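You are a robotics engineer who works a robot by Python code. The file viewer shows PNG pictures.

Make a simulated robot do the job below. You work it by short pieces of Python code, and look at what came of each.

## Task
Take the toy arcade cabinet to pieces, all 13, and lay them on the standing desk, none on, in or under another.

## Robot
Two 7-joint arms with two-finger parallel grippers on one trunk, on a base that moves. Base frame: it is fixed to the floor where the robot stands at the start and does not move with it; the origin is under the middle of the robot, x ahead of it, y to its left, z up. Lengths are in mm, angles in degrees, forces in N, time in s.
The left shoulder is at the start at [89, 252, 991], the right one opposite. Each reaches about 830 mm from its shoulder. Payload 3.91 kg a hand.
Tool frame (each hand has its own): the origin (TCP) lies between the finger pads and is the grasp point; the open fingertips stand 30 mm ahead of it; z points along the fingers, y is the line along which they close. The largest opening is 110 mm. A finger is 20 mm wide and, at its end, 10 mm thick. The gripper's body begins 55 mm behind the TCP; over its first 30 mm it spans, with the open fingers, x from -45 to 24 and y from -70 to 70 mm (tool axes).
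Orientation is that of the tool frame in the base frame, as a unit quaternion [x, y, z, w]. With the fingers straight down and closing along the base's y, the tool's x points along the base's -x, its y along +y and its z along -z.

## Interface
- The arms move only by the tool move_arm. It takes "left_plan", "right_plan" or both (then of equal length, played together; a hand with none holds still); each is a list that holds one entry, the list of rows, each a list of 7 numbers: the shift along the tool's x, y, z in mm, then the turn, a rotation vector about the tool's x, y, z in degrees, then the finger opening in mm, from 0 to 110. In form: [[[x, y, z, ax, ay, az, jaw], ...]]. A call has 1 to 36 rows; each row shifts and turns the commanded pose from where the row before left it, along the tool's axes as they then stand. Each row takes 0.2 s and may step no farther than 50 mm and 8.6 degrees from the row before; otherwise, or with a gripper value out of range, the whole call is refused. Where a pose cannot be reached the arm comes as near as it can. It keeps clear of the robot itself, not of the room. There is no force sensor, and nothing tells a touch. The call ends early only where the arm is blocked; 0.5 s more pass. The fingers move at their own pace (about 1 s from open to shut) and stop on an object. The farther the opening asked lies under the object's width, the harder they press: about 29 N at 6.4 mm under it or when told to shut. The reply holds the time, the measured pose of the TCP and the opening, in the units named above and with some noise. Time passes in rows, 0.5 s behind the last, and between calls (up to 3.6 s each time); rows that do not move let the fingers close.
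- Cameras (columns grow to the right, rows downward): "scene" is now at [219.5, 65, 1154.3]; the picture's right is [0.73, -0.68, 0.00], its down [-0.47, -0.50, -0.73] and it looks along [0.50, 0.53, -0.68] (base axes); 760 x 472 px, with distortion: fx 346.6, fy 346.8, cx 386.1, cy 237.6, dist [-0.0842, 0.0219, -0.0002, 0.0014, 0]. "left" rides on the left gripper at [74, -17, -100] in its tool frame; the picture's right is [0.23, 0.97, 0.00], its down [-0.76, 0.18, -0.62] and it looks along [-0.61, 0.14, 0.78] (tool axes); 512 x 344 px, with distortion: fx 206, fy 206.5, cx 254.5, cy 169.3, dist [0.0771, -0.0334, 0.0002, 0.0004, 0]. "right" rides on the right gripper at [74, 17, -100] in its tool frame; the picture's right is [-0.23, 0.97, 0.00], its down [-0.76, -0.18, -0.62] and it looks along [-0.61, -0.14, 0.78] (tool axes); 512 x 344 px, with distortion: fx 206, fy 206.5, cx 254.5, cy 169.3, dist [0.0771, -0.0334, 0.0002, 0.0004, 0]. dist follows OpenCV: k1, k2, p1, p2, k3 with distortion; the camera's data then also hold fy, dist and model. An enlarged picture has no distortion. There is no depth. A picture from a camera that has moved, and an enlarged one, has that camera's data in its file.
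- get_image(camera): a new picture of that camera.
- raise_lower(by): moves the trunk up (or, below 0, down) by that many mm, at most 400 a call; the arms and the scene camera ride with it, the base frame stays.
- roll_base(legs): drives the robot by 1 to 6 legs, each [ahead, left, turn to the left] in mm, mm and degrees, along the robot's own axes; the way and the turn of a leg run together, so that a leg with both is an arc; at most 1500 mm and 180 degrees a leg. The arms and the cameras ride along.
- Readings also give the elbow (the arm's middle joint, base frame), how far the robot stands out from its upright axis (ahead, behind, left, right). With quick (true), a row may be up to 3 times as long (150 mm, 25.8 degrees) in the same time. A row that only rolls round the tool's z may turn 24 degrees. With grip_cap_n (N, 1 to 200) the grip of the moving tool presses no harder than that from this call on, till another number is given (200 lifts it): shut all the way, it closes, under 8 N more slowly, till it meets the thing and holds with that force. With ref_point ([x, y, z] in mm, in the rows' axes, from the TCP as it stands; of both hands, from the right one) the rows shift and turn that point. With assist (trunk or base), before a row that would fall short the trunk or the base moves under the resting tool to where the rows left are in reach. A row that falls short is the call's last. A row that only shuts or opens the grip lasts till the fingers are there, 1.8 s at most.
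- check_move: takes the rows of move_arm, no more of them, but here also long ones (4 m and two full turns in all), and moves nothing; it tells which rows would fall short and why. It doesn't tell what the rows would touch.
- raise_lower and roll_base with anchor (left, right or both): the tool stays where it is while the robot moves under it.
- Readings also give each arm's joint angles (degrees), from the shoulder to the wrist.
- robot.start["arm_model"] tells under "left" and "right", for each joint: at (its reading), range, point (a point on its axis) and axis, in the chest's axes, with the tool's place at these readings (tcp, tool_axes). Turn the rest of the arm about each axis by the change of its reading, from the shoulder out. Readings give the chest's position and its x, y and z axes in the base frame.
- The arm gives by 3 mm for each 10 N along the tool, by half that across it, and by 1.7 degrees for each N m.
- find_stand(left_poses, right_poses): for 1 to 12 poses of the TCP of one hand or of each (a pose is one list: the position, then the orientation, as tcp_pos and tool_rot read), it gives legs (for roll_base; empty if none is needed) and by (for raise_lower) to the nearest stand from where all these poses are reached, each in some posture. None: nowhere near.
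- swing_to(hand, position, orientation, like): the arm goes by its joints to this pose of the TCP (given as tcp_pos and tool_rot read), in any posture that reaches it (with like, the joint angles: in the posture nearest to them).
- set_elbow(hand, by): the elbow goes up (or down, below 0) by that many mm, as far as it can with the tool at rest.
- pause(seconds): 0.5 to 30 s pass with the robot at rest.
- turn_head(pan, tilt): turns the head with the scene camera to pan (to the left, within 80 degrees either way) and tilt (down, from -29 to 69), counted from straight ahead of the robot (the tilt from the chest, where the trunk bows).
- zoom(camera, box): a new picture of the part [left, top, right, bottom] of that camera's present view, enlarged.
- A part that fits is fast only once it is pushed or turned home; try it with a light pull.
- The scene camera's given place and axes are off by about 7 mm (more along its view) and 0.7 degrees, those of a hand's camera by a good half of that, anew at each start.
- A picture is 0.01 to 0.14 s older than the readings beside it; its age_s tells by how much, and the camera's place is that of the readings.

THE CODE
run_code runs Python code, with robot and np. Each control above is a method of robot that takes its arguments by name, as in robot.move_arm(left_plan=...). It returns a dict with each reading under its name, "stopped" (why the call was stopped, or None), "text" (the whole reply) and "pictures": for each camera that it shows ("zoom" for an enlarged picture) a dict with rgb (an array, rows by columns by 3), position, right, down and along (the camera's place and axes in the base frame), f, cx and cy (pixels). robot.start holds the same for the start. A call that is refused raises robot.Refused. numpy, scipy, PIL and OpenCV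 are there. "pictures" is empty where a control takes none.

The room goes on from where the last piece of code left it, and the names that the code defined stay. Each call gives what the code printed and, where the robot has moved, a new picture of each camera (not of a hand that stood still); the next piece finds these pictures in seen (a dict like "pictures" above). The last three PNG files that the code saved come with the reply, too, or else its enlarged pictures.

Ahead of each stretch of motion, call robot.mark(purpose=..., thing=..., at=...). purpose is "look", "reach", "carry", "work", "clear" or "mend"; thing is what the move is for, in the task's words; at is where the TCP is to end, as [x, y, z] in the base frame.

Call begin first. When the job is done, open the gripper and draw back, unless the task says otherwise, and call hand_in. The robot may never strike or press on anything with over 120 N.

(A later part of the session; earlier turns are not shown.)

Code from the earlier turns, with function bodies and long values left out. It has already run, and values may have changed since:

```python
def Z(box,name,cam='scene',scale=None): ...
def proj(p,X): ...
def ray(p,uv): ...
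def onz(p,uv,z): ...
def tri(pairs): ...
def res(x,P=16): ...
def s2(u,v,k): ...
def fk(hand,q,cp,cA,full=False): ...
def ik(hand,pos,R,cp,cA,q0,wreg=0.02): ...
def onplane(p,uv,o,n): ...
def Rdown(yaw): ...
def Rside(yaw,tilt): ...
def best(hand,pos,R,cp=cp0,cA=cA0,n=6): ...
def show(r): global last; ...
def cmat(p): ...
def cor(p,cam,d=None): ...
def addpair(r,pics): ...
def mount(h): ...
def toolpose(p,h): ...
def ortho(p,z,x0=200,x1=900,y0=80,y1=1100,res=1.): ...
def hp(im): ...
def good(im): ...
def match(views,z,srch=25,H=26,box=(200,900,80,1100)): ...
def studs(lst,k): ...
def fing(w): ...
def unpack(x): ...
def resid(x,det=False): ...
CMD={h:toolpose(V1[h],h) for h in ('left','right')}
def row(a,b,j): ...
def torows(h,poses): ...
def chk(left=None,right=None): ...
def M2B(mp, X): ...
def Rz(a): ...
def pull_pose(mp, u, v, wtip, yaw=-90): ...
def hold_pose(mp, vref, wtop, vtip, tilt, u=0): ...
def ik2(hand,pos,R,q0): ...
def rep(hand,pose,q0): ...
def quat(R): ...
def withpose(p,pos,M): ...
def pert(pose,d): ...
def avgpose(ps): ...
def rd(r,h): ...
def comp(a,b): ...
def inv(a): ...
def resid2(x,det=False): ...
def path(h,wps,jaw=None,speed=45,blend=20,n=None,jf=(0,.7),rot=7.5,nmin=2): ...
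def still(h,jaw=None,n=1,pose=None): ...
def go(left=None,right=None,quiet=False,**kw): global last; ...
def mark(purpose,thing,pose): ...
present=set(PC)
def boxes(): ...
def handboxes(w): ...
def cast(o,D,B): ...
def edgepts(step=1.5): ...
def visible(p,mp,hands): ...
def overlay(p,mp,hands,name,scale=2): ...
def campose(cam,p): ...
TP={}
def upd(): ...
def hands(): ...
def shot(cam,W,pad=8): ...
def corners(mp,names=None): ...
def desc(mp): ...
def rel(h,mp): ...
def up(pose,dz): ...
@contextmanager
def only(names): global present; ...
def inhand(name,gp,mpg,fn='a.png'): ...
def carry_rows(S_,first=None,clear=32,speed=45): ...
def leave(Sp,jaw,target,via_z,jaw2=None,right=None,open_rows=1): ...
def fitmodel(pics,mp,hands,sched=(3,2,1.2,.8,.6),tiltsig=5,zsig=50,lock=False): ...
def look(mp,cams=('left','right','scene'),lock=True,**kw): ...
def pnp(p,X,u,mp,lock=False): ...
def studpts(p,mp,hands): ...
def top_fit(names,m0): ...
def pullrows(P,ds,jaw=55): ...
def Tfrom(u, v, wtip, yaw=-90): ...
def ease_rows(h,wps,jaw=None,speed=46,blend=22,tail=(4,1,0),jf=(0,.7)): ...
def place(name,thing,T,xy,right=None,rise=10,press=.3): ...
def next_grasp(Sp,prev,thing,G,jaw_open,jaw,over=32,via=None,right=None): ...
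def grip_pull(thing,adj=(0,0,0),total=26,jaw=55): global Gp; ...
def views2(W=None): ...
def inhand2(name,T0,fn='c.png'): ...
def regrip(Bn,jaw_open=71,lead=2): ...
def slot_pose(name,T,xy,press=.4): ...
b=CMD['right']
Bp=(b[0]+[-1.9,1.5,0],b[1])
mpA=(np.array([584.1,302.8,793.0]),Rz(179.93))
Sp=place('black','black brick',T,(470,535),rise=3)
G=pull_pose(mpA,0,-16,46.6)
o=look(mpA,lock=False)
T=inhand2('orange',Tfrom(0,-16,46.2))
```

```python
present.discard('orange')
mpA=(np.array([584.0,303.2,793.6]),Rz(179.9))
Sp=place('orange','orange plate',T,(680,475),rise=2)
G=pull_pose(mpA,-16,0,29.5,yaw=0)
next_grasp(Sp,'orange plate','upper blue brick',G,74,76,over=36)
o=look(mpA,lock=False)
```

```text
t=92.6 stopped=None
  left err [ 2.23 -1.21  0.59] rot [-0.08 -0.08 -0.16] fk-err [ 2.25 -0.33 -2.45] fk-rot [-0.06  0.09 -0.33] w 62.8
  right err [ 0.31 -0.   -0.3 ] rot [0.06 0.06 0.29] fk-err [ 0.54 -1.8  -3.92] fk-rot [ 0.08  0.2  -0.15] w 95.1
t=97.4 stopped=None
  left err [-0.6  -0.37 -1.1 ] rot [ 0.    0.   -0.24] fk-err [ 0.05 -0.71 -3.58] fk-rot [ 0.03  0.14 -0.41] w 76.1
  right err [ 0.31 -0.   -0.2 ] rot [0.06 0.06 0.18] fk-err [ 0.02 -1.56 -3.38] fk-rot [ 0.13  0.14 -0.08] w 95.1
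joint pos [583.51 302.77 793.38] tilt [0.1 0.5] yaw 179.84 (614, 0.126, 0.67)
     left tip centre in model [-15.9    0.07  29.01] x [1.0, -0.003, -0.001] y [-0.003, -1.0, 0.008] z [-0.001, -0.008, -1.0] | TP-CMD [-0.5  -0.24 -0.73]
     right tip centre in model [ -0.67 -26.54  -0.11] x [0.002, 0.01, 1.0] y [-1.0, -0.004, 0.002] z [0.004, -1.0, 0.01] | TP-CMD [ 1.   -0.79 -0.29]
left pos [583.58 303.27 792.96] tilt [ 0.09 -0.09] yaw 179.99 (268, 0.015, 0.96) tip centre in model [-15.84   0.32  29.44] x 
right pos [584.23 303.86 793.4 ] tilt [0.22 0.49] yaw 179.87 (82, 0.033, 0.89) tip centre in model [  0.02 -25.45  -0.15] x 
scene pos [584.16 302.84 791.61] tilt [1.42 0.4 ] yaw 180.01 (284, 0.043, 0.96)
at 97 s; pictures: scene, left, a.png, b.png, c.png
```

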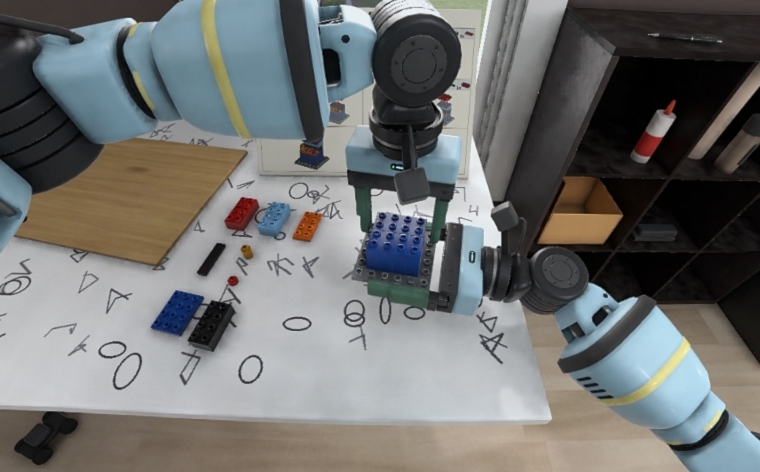

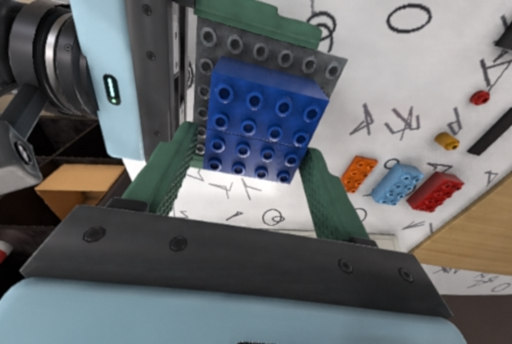

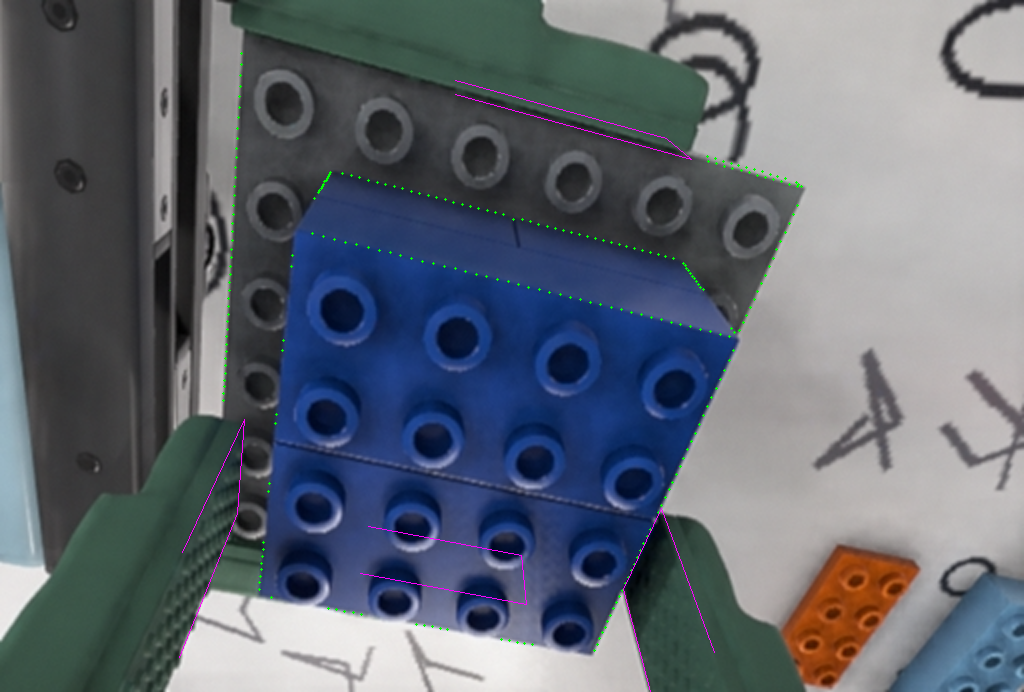

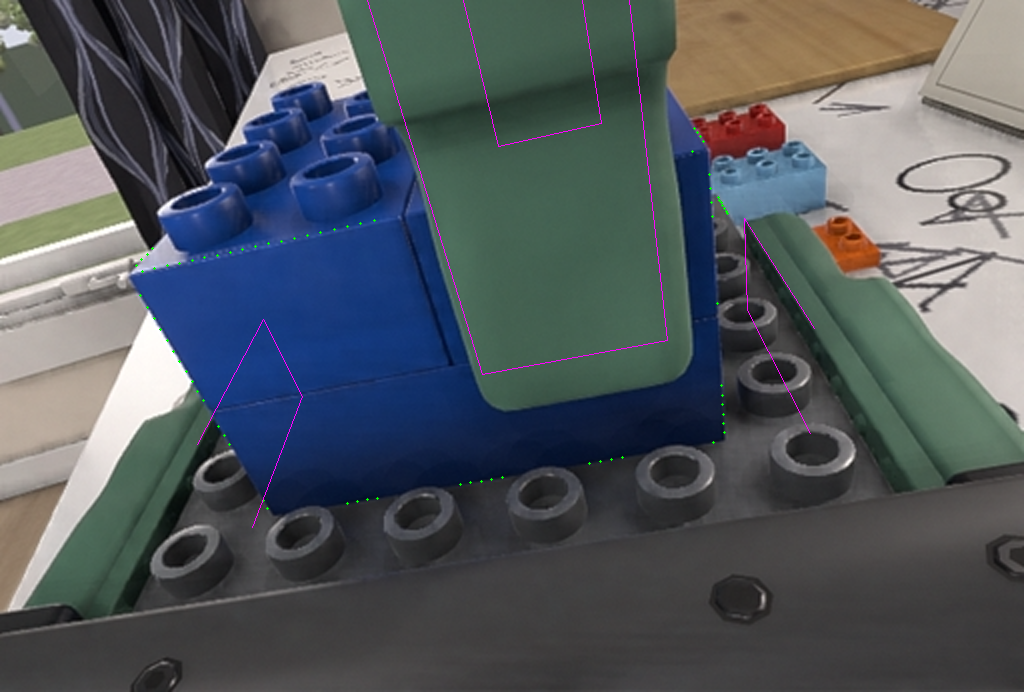

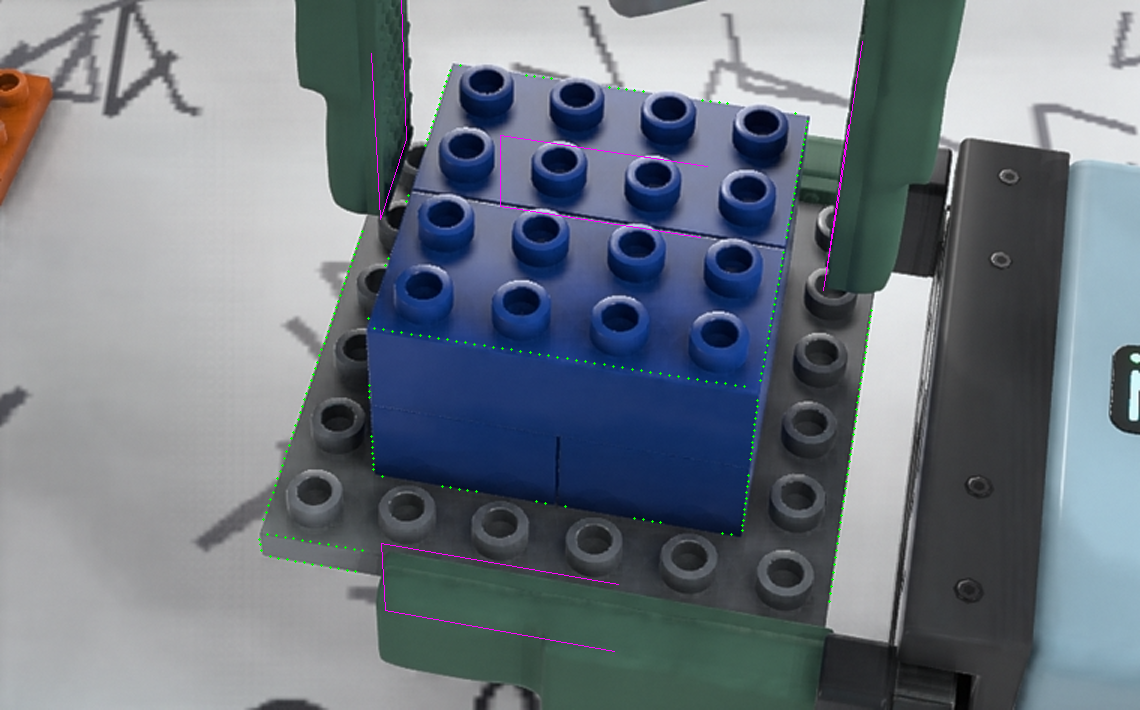

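```python
r=grip_pull('upper blue brick',total=30);views2(corners(mpA))
T=inhand2('L2l',Tfrom(-16,0,29.4,0))
```

```text
t=98.2 stopped=None
  left err [-0.5   0.03 -1.3 ] rot [ 0.    0.   -0.24] fk-err [ 0.05 -0.71 -3.58] fk-rot [ 0.03  0.14 -0.41] w 62.9
  right err [ 0.31 -0.   -0.3 ] rot [0.06 0.06 0.18] fk-err [ 0.02 -1.56 -3.38] fk-rot [ 0.13  0.24 -0.08] w 95.1
t=100.5 stopped=None
  left err [-0.6  -0.27  1.4 ] rot [ 0.    0.   -0.24] fk-err [ 0.55 -0.69  4.54] fk-rot [ 0.03 -0.08 -0.39] w 62.4
  right err [ 0.31  0.1  -0.3 ] rot [ 0.11 -0.    0.23] fk-err [ 0.42 -1.86  2.86] fk-rot [ 0.08 -0.04 -0.16] w 95.1
L2l in hand (8, np.float64(0.47)) tip centre in model [-15.08  -0.09  29.07] x [1.0, -0.004, 0.028] y [-0.004, -1.0, 0.002] z [0.028, -0.002, -1.0]
at 100 s; pictures: scene, right, left, a.png, b.png, c.png
```

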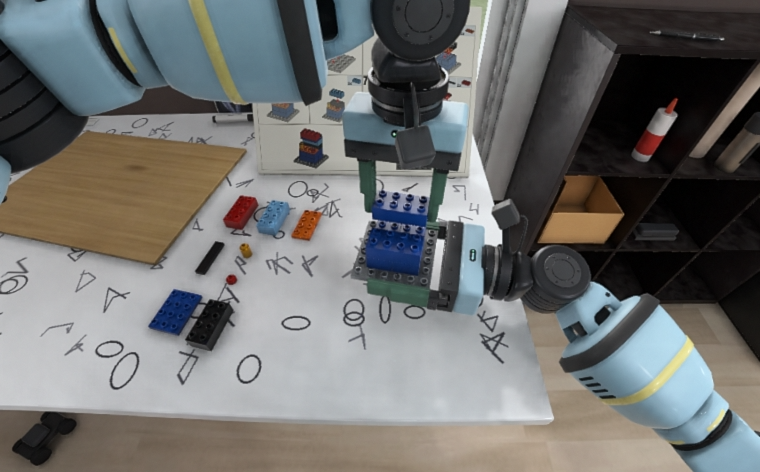

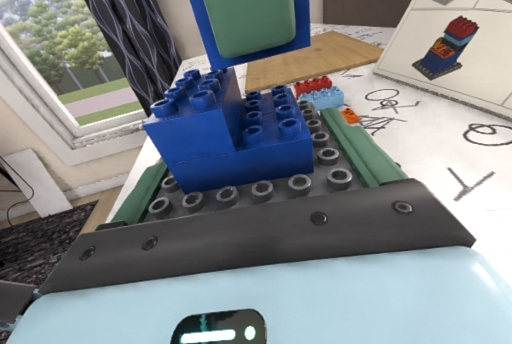

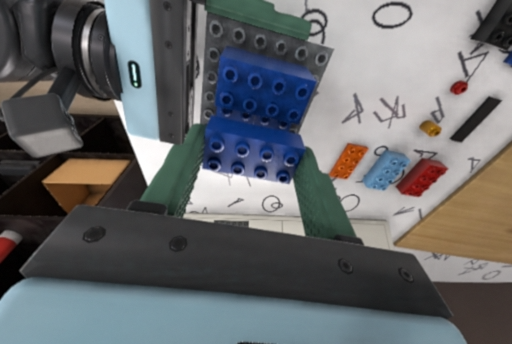

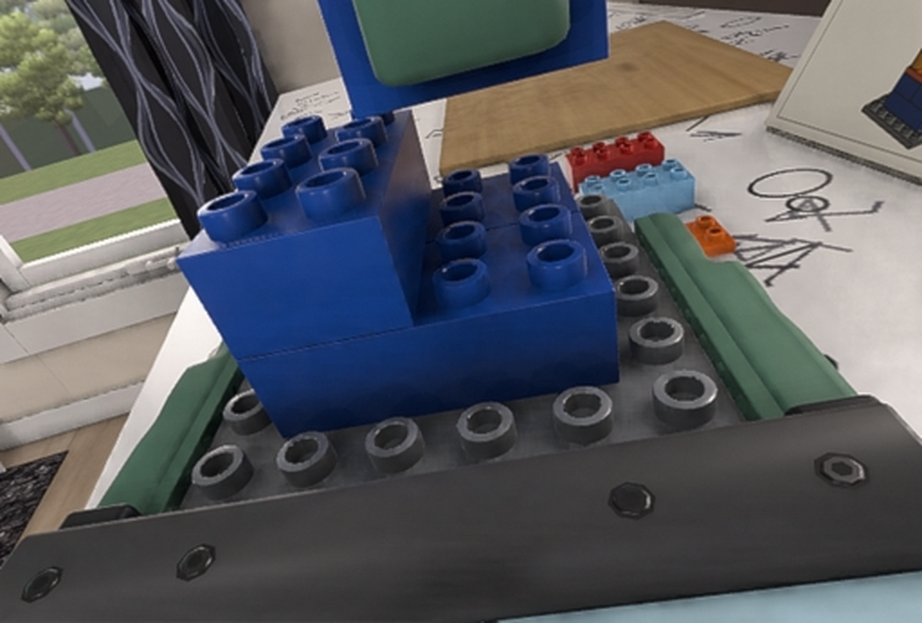

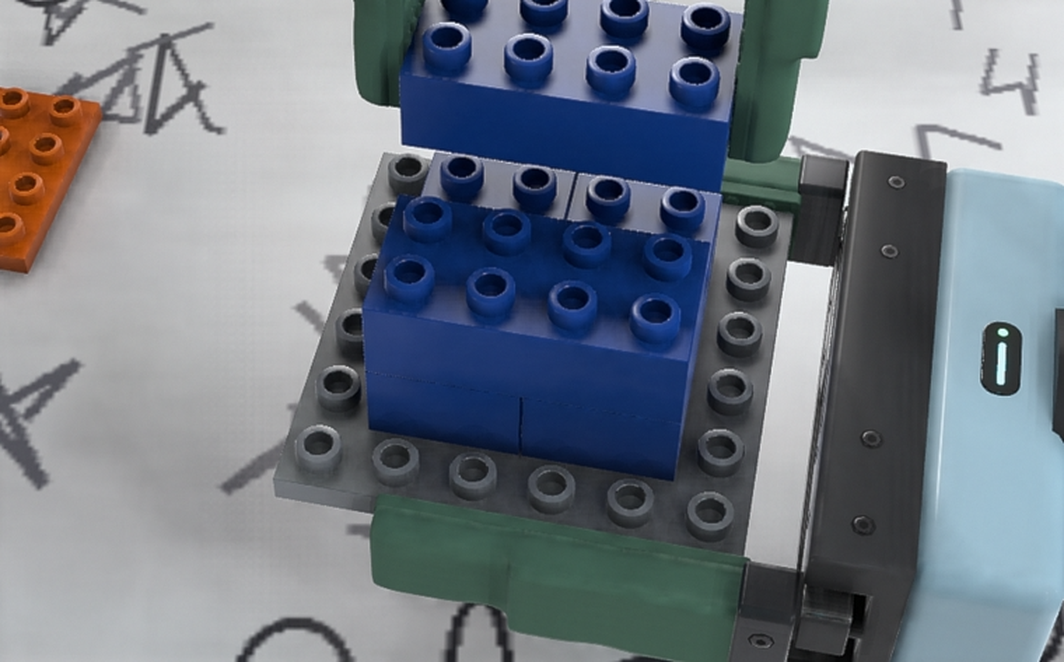

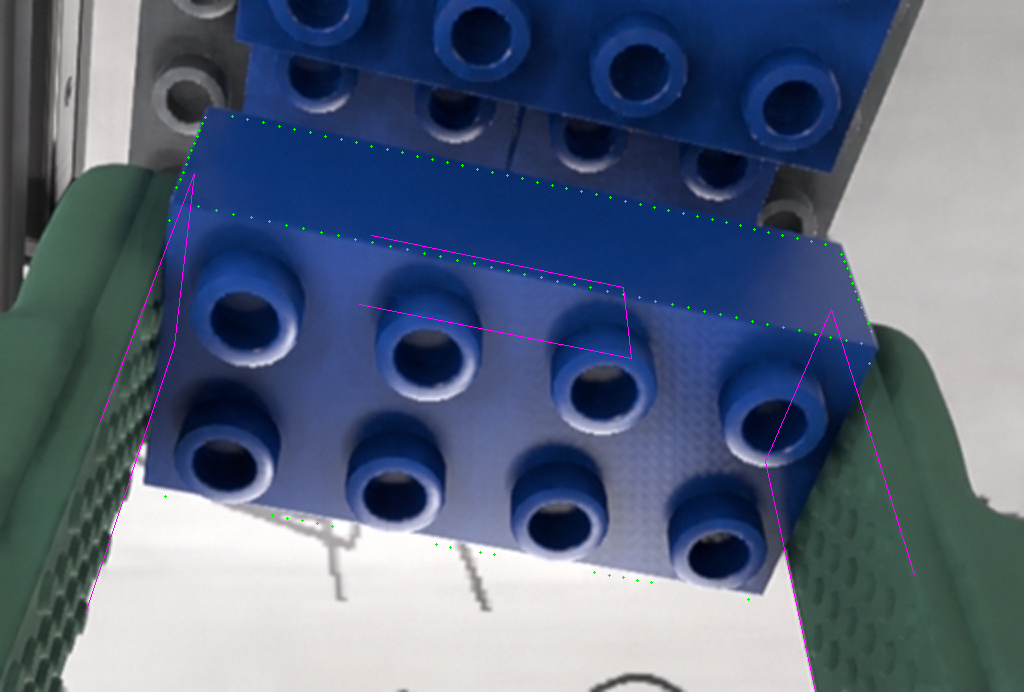

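```python
present.discard('L2l')
Sp=place('L2l','upper blue brick',Tfrom(-16,0,29.3,0),(598,470),rise=4)
G=pull_pose(mpA,16,0,29.5,yaw=0)
next_grasp(Sp,'upper blue brick','second upper blue brick',G,76,76,over=36)
o=look(mpA,lock=False)
```

```text
t=102.8 stopped=None
  left err [-0.2 -0.4 -0.3] rot [ 0.    0.   -0.11] fk-err [ 1.05 -0.71 -1.51] fk-rot [ 0.11  0.03 -0.45] w 62.4
  right err [ 0.21  0.2  -0.2 ] rot [0.11 0.11 0.12] fk-err [ 0.23 -1.33 -2.2 ] fk-rot [ 0.14  0.11 -0.12] w 95.1
t=105.8 stopped=None
  left err [ 0.5  -1.33  0.  ] rot [ 0.    0.11 -0.01] fk-err [ 0.14 -1.44 -0.34] fk-rot [ 0.13  0.02 -0.42] w 75.9
  right err [ 0.21  0.2  -0.3 ] rot [0.11 0.11 0.12] fk-err [-0.26 -1.25 -0.89] fk-rot [ 0.09  0.1  -0.02] w 95.1
joint pos [583.95 303.47 793.34] tilt [0.14 0.15] yaw 180.15 (622, 0.134, 0.67)
     left tip centre in model [15.58  0.55 29.97] x [1.0, -0.005, -0.001] y [-0.005, -1.0, 0.004] z [-0.001, -0.004, -1.0] | TP-CMD [ 0.49 -0.31  0.24]
     right tip centre in model [ -0.31 -25.99  -0.36] x [0.002, 0.004, 1.0] y [-1.0, 0.002, 0.002] z [-0.002, -1.0, 0.004] | TP-CMD [ 0.92 -0.64 -0.43]
left pos [583.97 303.69 793.18] tilt [0.25 0.11] yaw 180.08 (238, 0.068, 1.0) tip centre in model [15.66  0.77 30.09] x [1.
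right pos [583.88 303.62 793.49] tilt [0.43 0.03] yaw 179.84 (190, 0.025, 0.95) tip centre in model [ -0.24 -25.84  -0.56] x 
scene pos [584.35 302.94 791.73] tilt [0.46 0.47] yaw 179.83 (200, 0.043, 0.94)
at 106 s; pictures: scene, right, left, a.png, b.png, c.png
```

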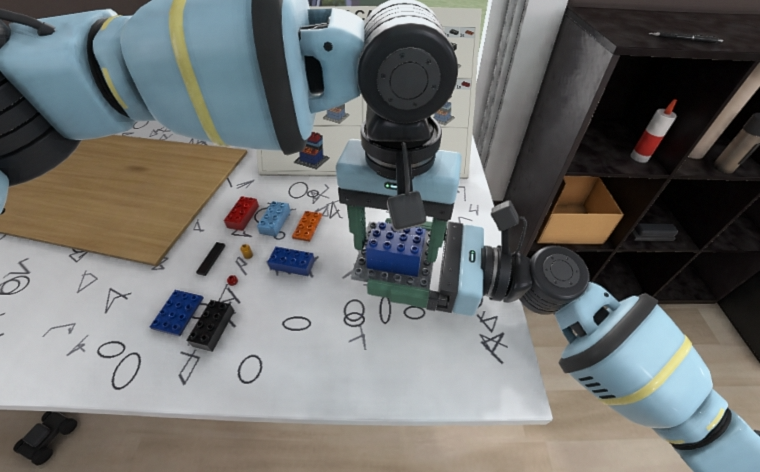

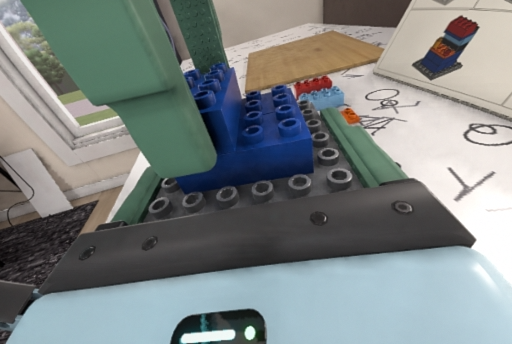

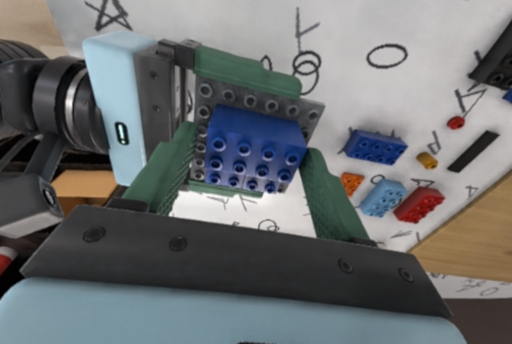

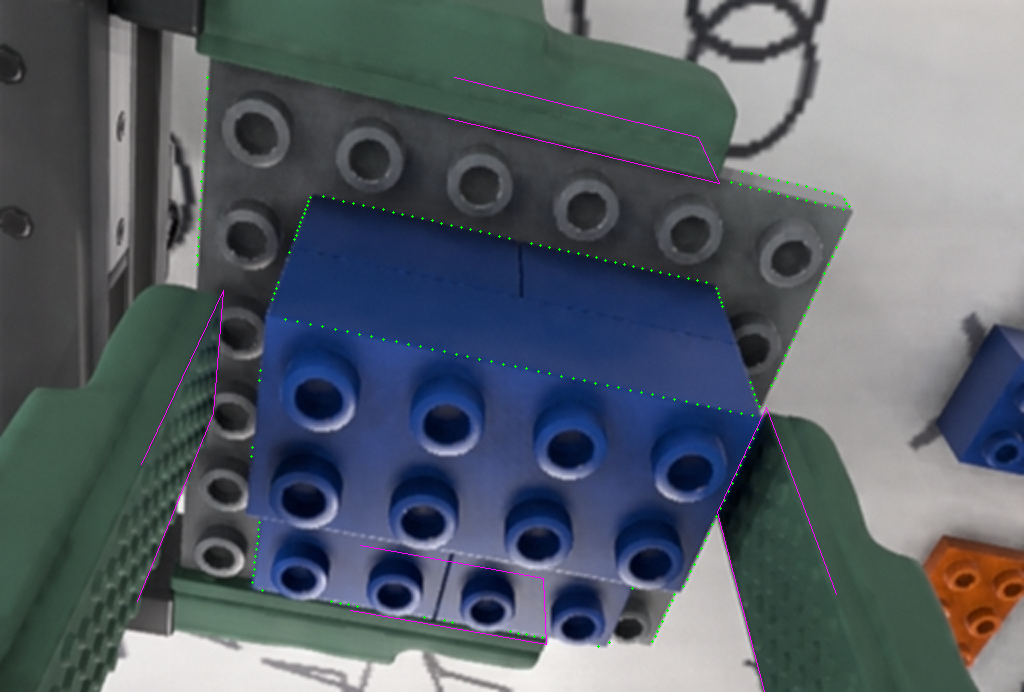

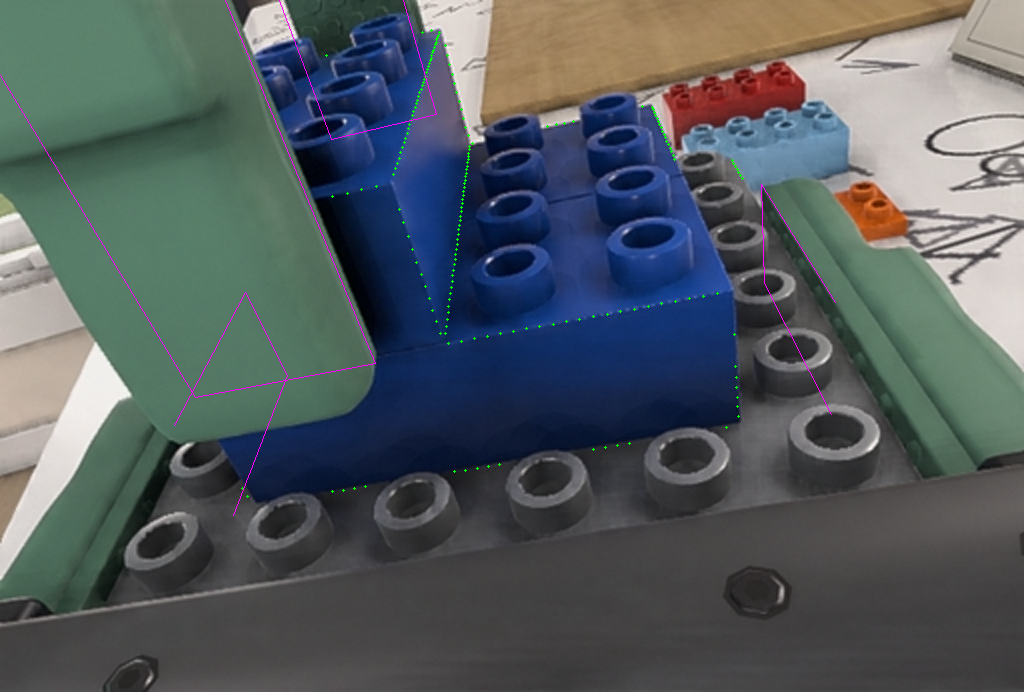

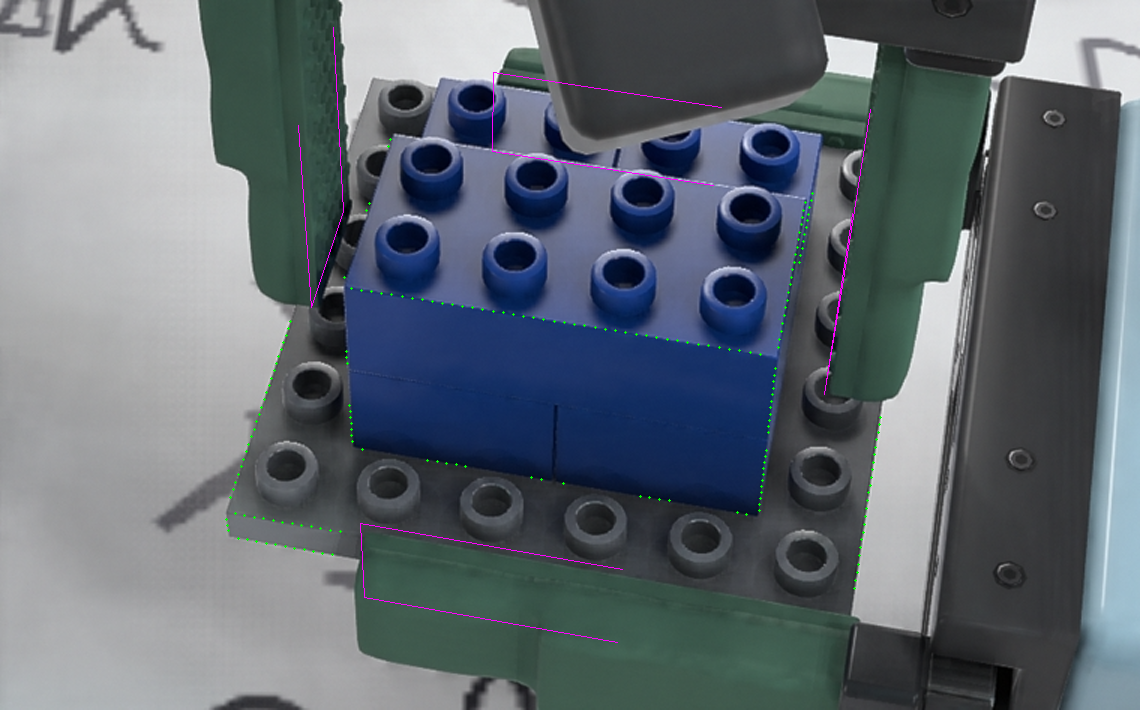

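```python
r=grip_pull('second upper blue brick',total=30);views2(corners(mpA))
T=inhand2('L2r',Tfrom(16,0,29.8,0))
```

```text
t=106.4 stopped=None
  left err [ 0.6  -1.03  0.  ] rot [ 0.11 -0.   -0.01] fk-err [ 0.4  -0.43 -0.29] fk-rot [ 0.21  0.04 -0.32] w 62.7
  right err [ 0.31 -0.3  -0.2 ] rot [-0.   -0.    0.35] fk-err [ 0.25 -1.57 -0.28] fk-rot [ 0.15 -0.04 -0.09] w 95.1
t=108.6 stopped=None
  left err [-0.8  -0.83  0.6 ] rot [ 0.    0.   -0.01] fk-err [ 0.17 -1.   -0.53] fk-rot [ 0.18  0.04 -0.34] w 62.7
  right err [ 0.21  0.1  -0.2 ] rot [ 0.11 -0.    0.23] fk-err [-0.26 -1.25 -0.89] fk-rot [ 0.09 -0.   -0.02] w 95.1
L2r in hand (8, np.float64(0.26)) tip centre in model [16.04 -0.14 29.89] x [1.0, -0.004, 0.022] y [-0.004, -1.0, 0.007] z [0.022, -0.007, -1.0]
at 109 s; pictures: scene, right, left, a.png, b.png, c.png
```

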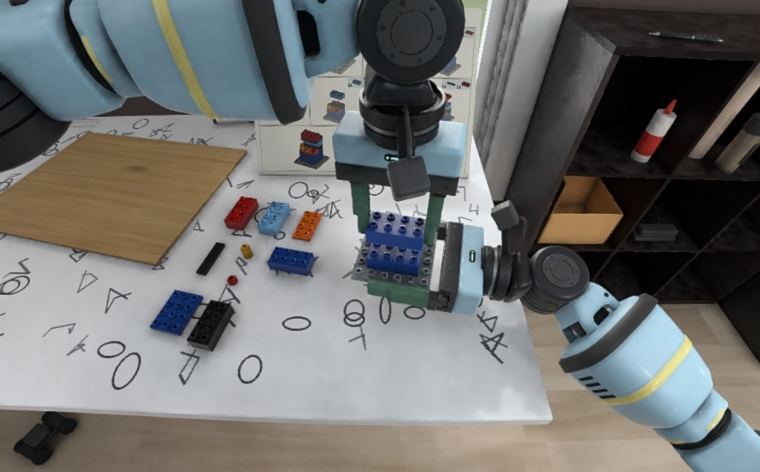

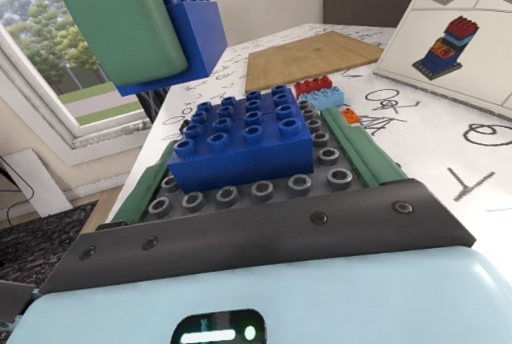

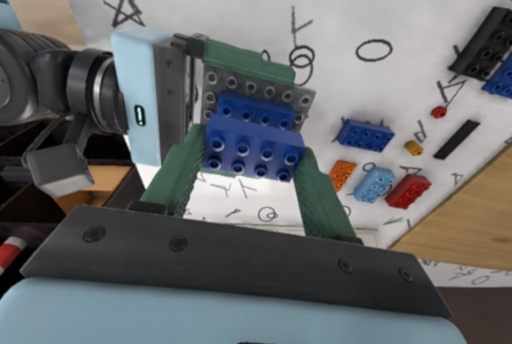

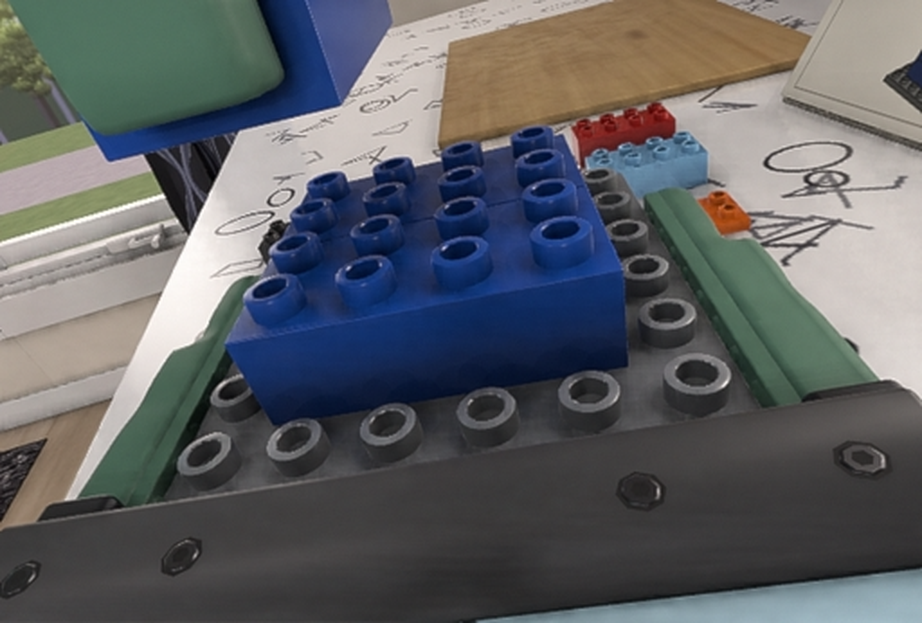

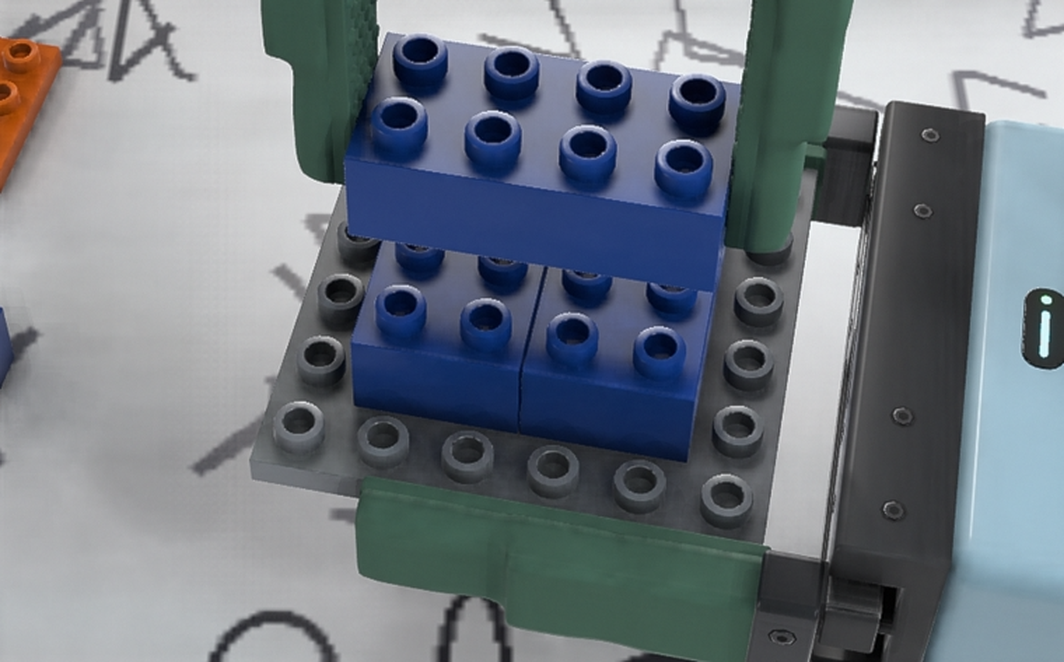

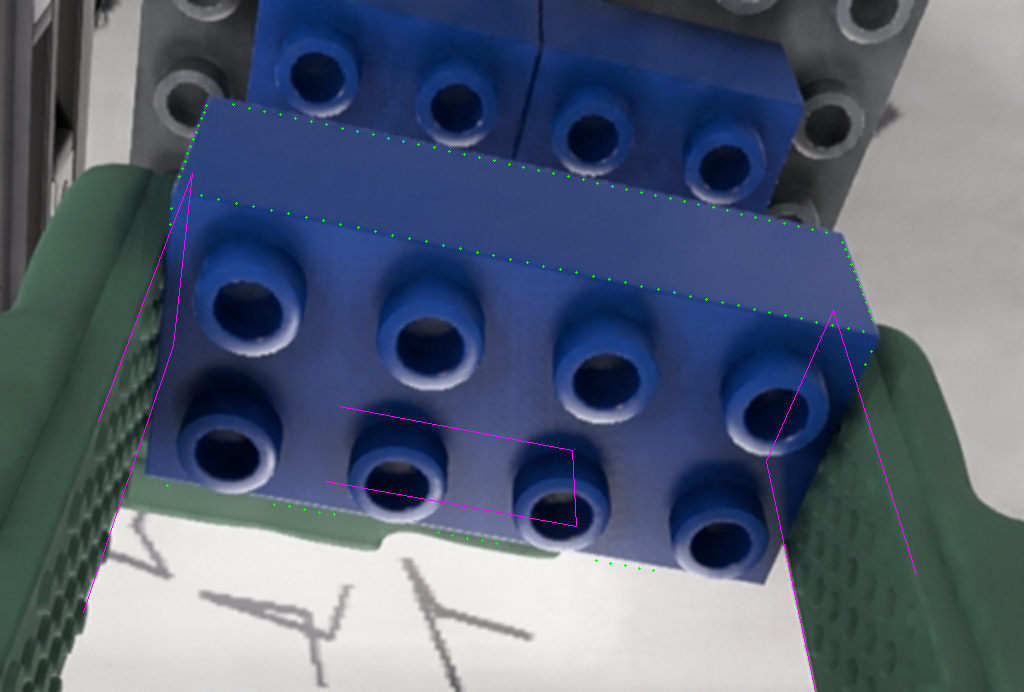

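```python
present.discard('L2r')
Sp=place('L2r','second upper blue brick',Tfrom(16,0,29.8,0),(538,470),rise=3)
G=pull_pose(mpA,0,-16,14)
next_grasp(Sp,'second upper blue brick','lower blue brick',G,76,73,over=36)
o=look(mpA,lock=False)
```

```text
t=110.9 stopped=None
  left err [-0.9 -0.5  1.4] rot [ 0.    0.   -0.11] fk-err [ 1.09 -0.9   1.51] fk-rot [ 0.15 -0.14 -0.51] w 62.7
  right err [ 0.21  0.1  -0.2 ] rot [-0.    0.    0.12] fk-err [-0.24 -1.53  0.41] fk-rot [ 0.07  0.01 -0.06] w 95.1
t=115.8 stopped=None
  left err [ 0.87 -0.3   0.5 ] rot [-0.16  0.    0.26] fk-err [ 1.59 -0.37 -2.9 ] fk-rot [-0.15  0.17 -0.01] w 72.7
  right err [ 0.21  0.1  -0.3 ] rot [0.23 0.11 0.01] fk-err [ 0.02 -1.24 -4.95] fk-rot [ 0.14  0.29 -0.08] w 95.1
joint pos [583.08 302.81 792.97] tilt [0.42 1.01] yaw 180.01 (597, 0.098, 0.79)
     left tip centre in model [ -1.57 -16.03  15.24] x [0.002, -1.0, 0.015] y [-1.0, -0.002, 0.007] z [-0.007, -0.015, -1.0] | TP-CMD [ 0.75 -0.03  0.31]
     right tip centre in model [ -1.18 -26.54   0.48] x [0.007, 0.02, 1.0] y [-1.0, 0.001, 0.007] z [-0.001, -1.0, 0.02] | TP-CMD [ 0.94 -0.74 -0.39]
left pos [582.92 303.05 792.81] tilt [0.25 0.38] yaw 179.93 (286, 0.053, 0.99) tip centre in model [ -1.75 -15.96  15.22] x 
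right pos [584.13 304.18 793.16] tilt [ 0.27 -0.2 ] yaw 179.88 (111, 0.059, 0.99) tip centre in model [ -0.07 -25.18  -0.28] x 
scene pos [584.6  302.85 791.71] tilt [0.04 0.54] yaw 179.90 (213, 0.042, 0.98)
at 116 s; pictures: scene, right, left, a.png, b.png, c.png
```

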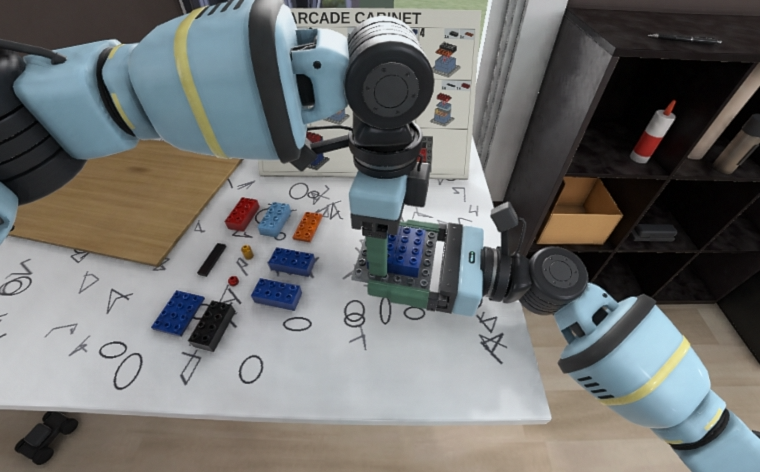

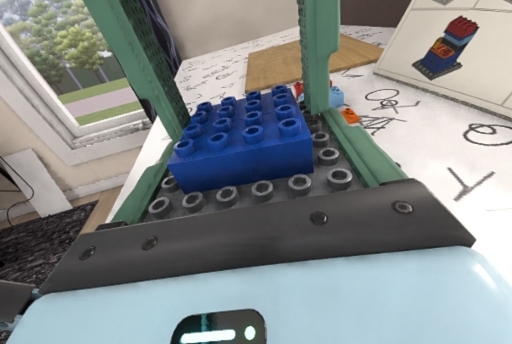

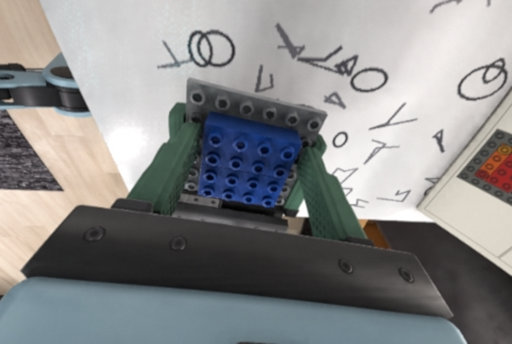

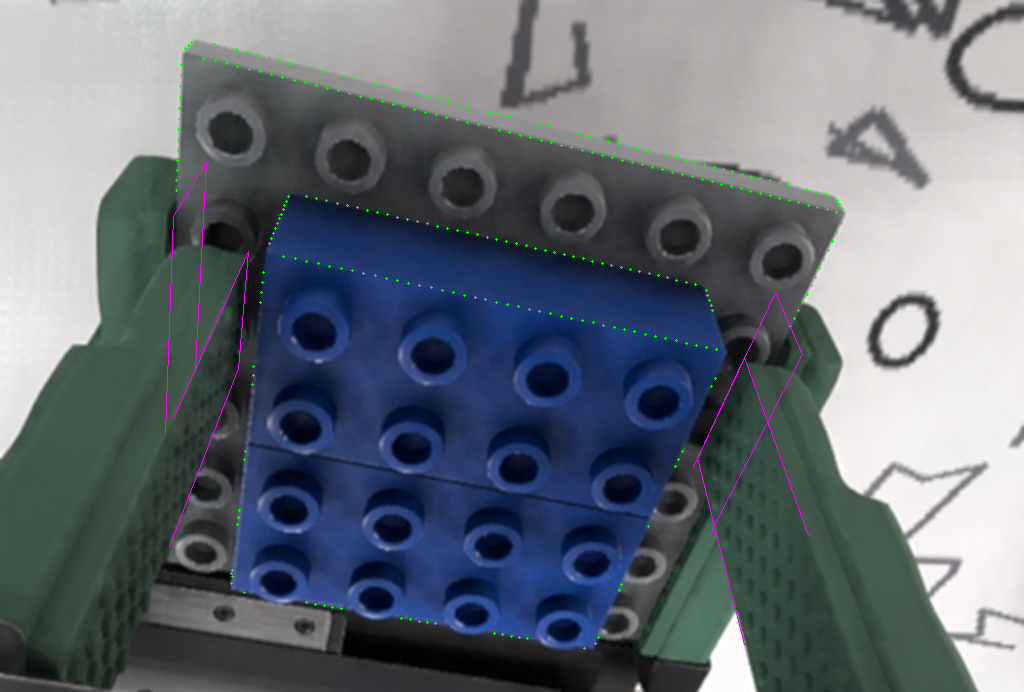

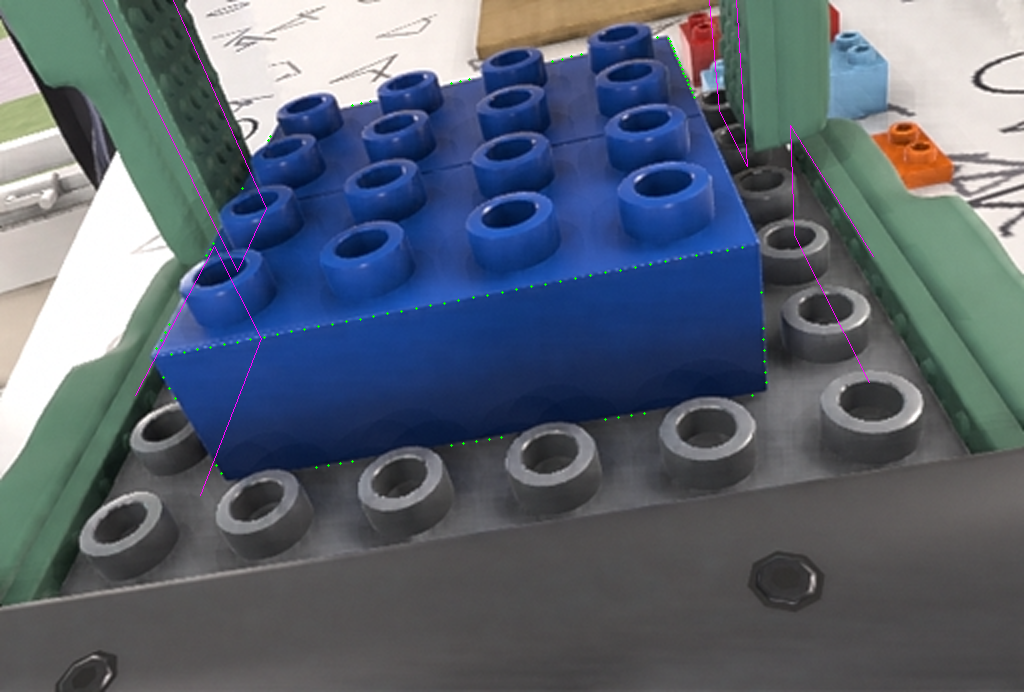

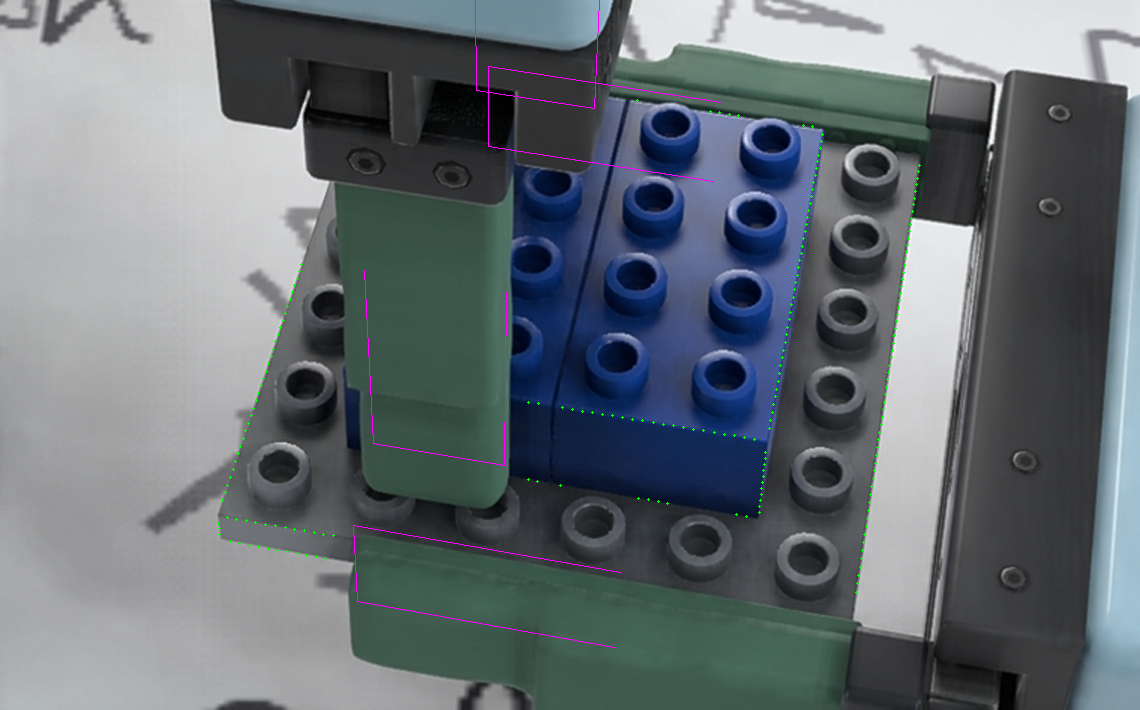

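```python
r=grip_pull('lower blue brick',adj=(-1.4,0,-1.3),total=30);views2(corners(mpA))
T=inhand2('L1f',Tfrom(0,-16,14))
```

```text
t=116.5 stopped=None
  left err [-0.23 -1.2   1.7 ] rot [-0.32  0.   -0.22] fk-err [ 1.31  0.06 -3.28] fk-rot [-0.17  0.16 -0.5 ] w 62.6
  right err [ 0.31  0.1  -0.4 ] rot [0.   0.11 0.23] fk-err [ 0.07 -1.24 -5.17] fk-rot [ 0.08  0.21 -0.1 ] w 95.1
t=118.7 stopped=None
  left err [ 0.67 -1.8   1.  ] rot [-0.32  0.   -0.22] fk-err [ 1.57 -1.21 -4.6 ] fk-rot [-0.23  0.14 -0.69] w 62.7
  right err [ 0.31  0.1  -0.2 ] rot [0.11 0.11 0.12] fk-err [ 0.02 -1.24 -4.95] fk-rot [ 0.14  0.29 -0.08] w 95.1
L1f in hand (8, np.float64(0.22)) tip centre in model [ -0.21 -16.57  14.38] x [-0.001, -1.0, 0.019] y [-1.0, 0.001, 0.009] z [-0.009, -0.019, -1.0]
at 119 s; pictures: scene, right, left, a.png, b.png, c.png
```

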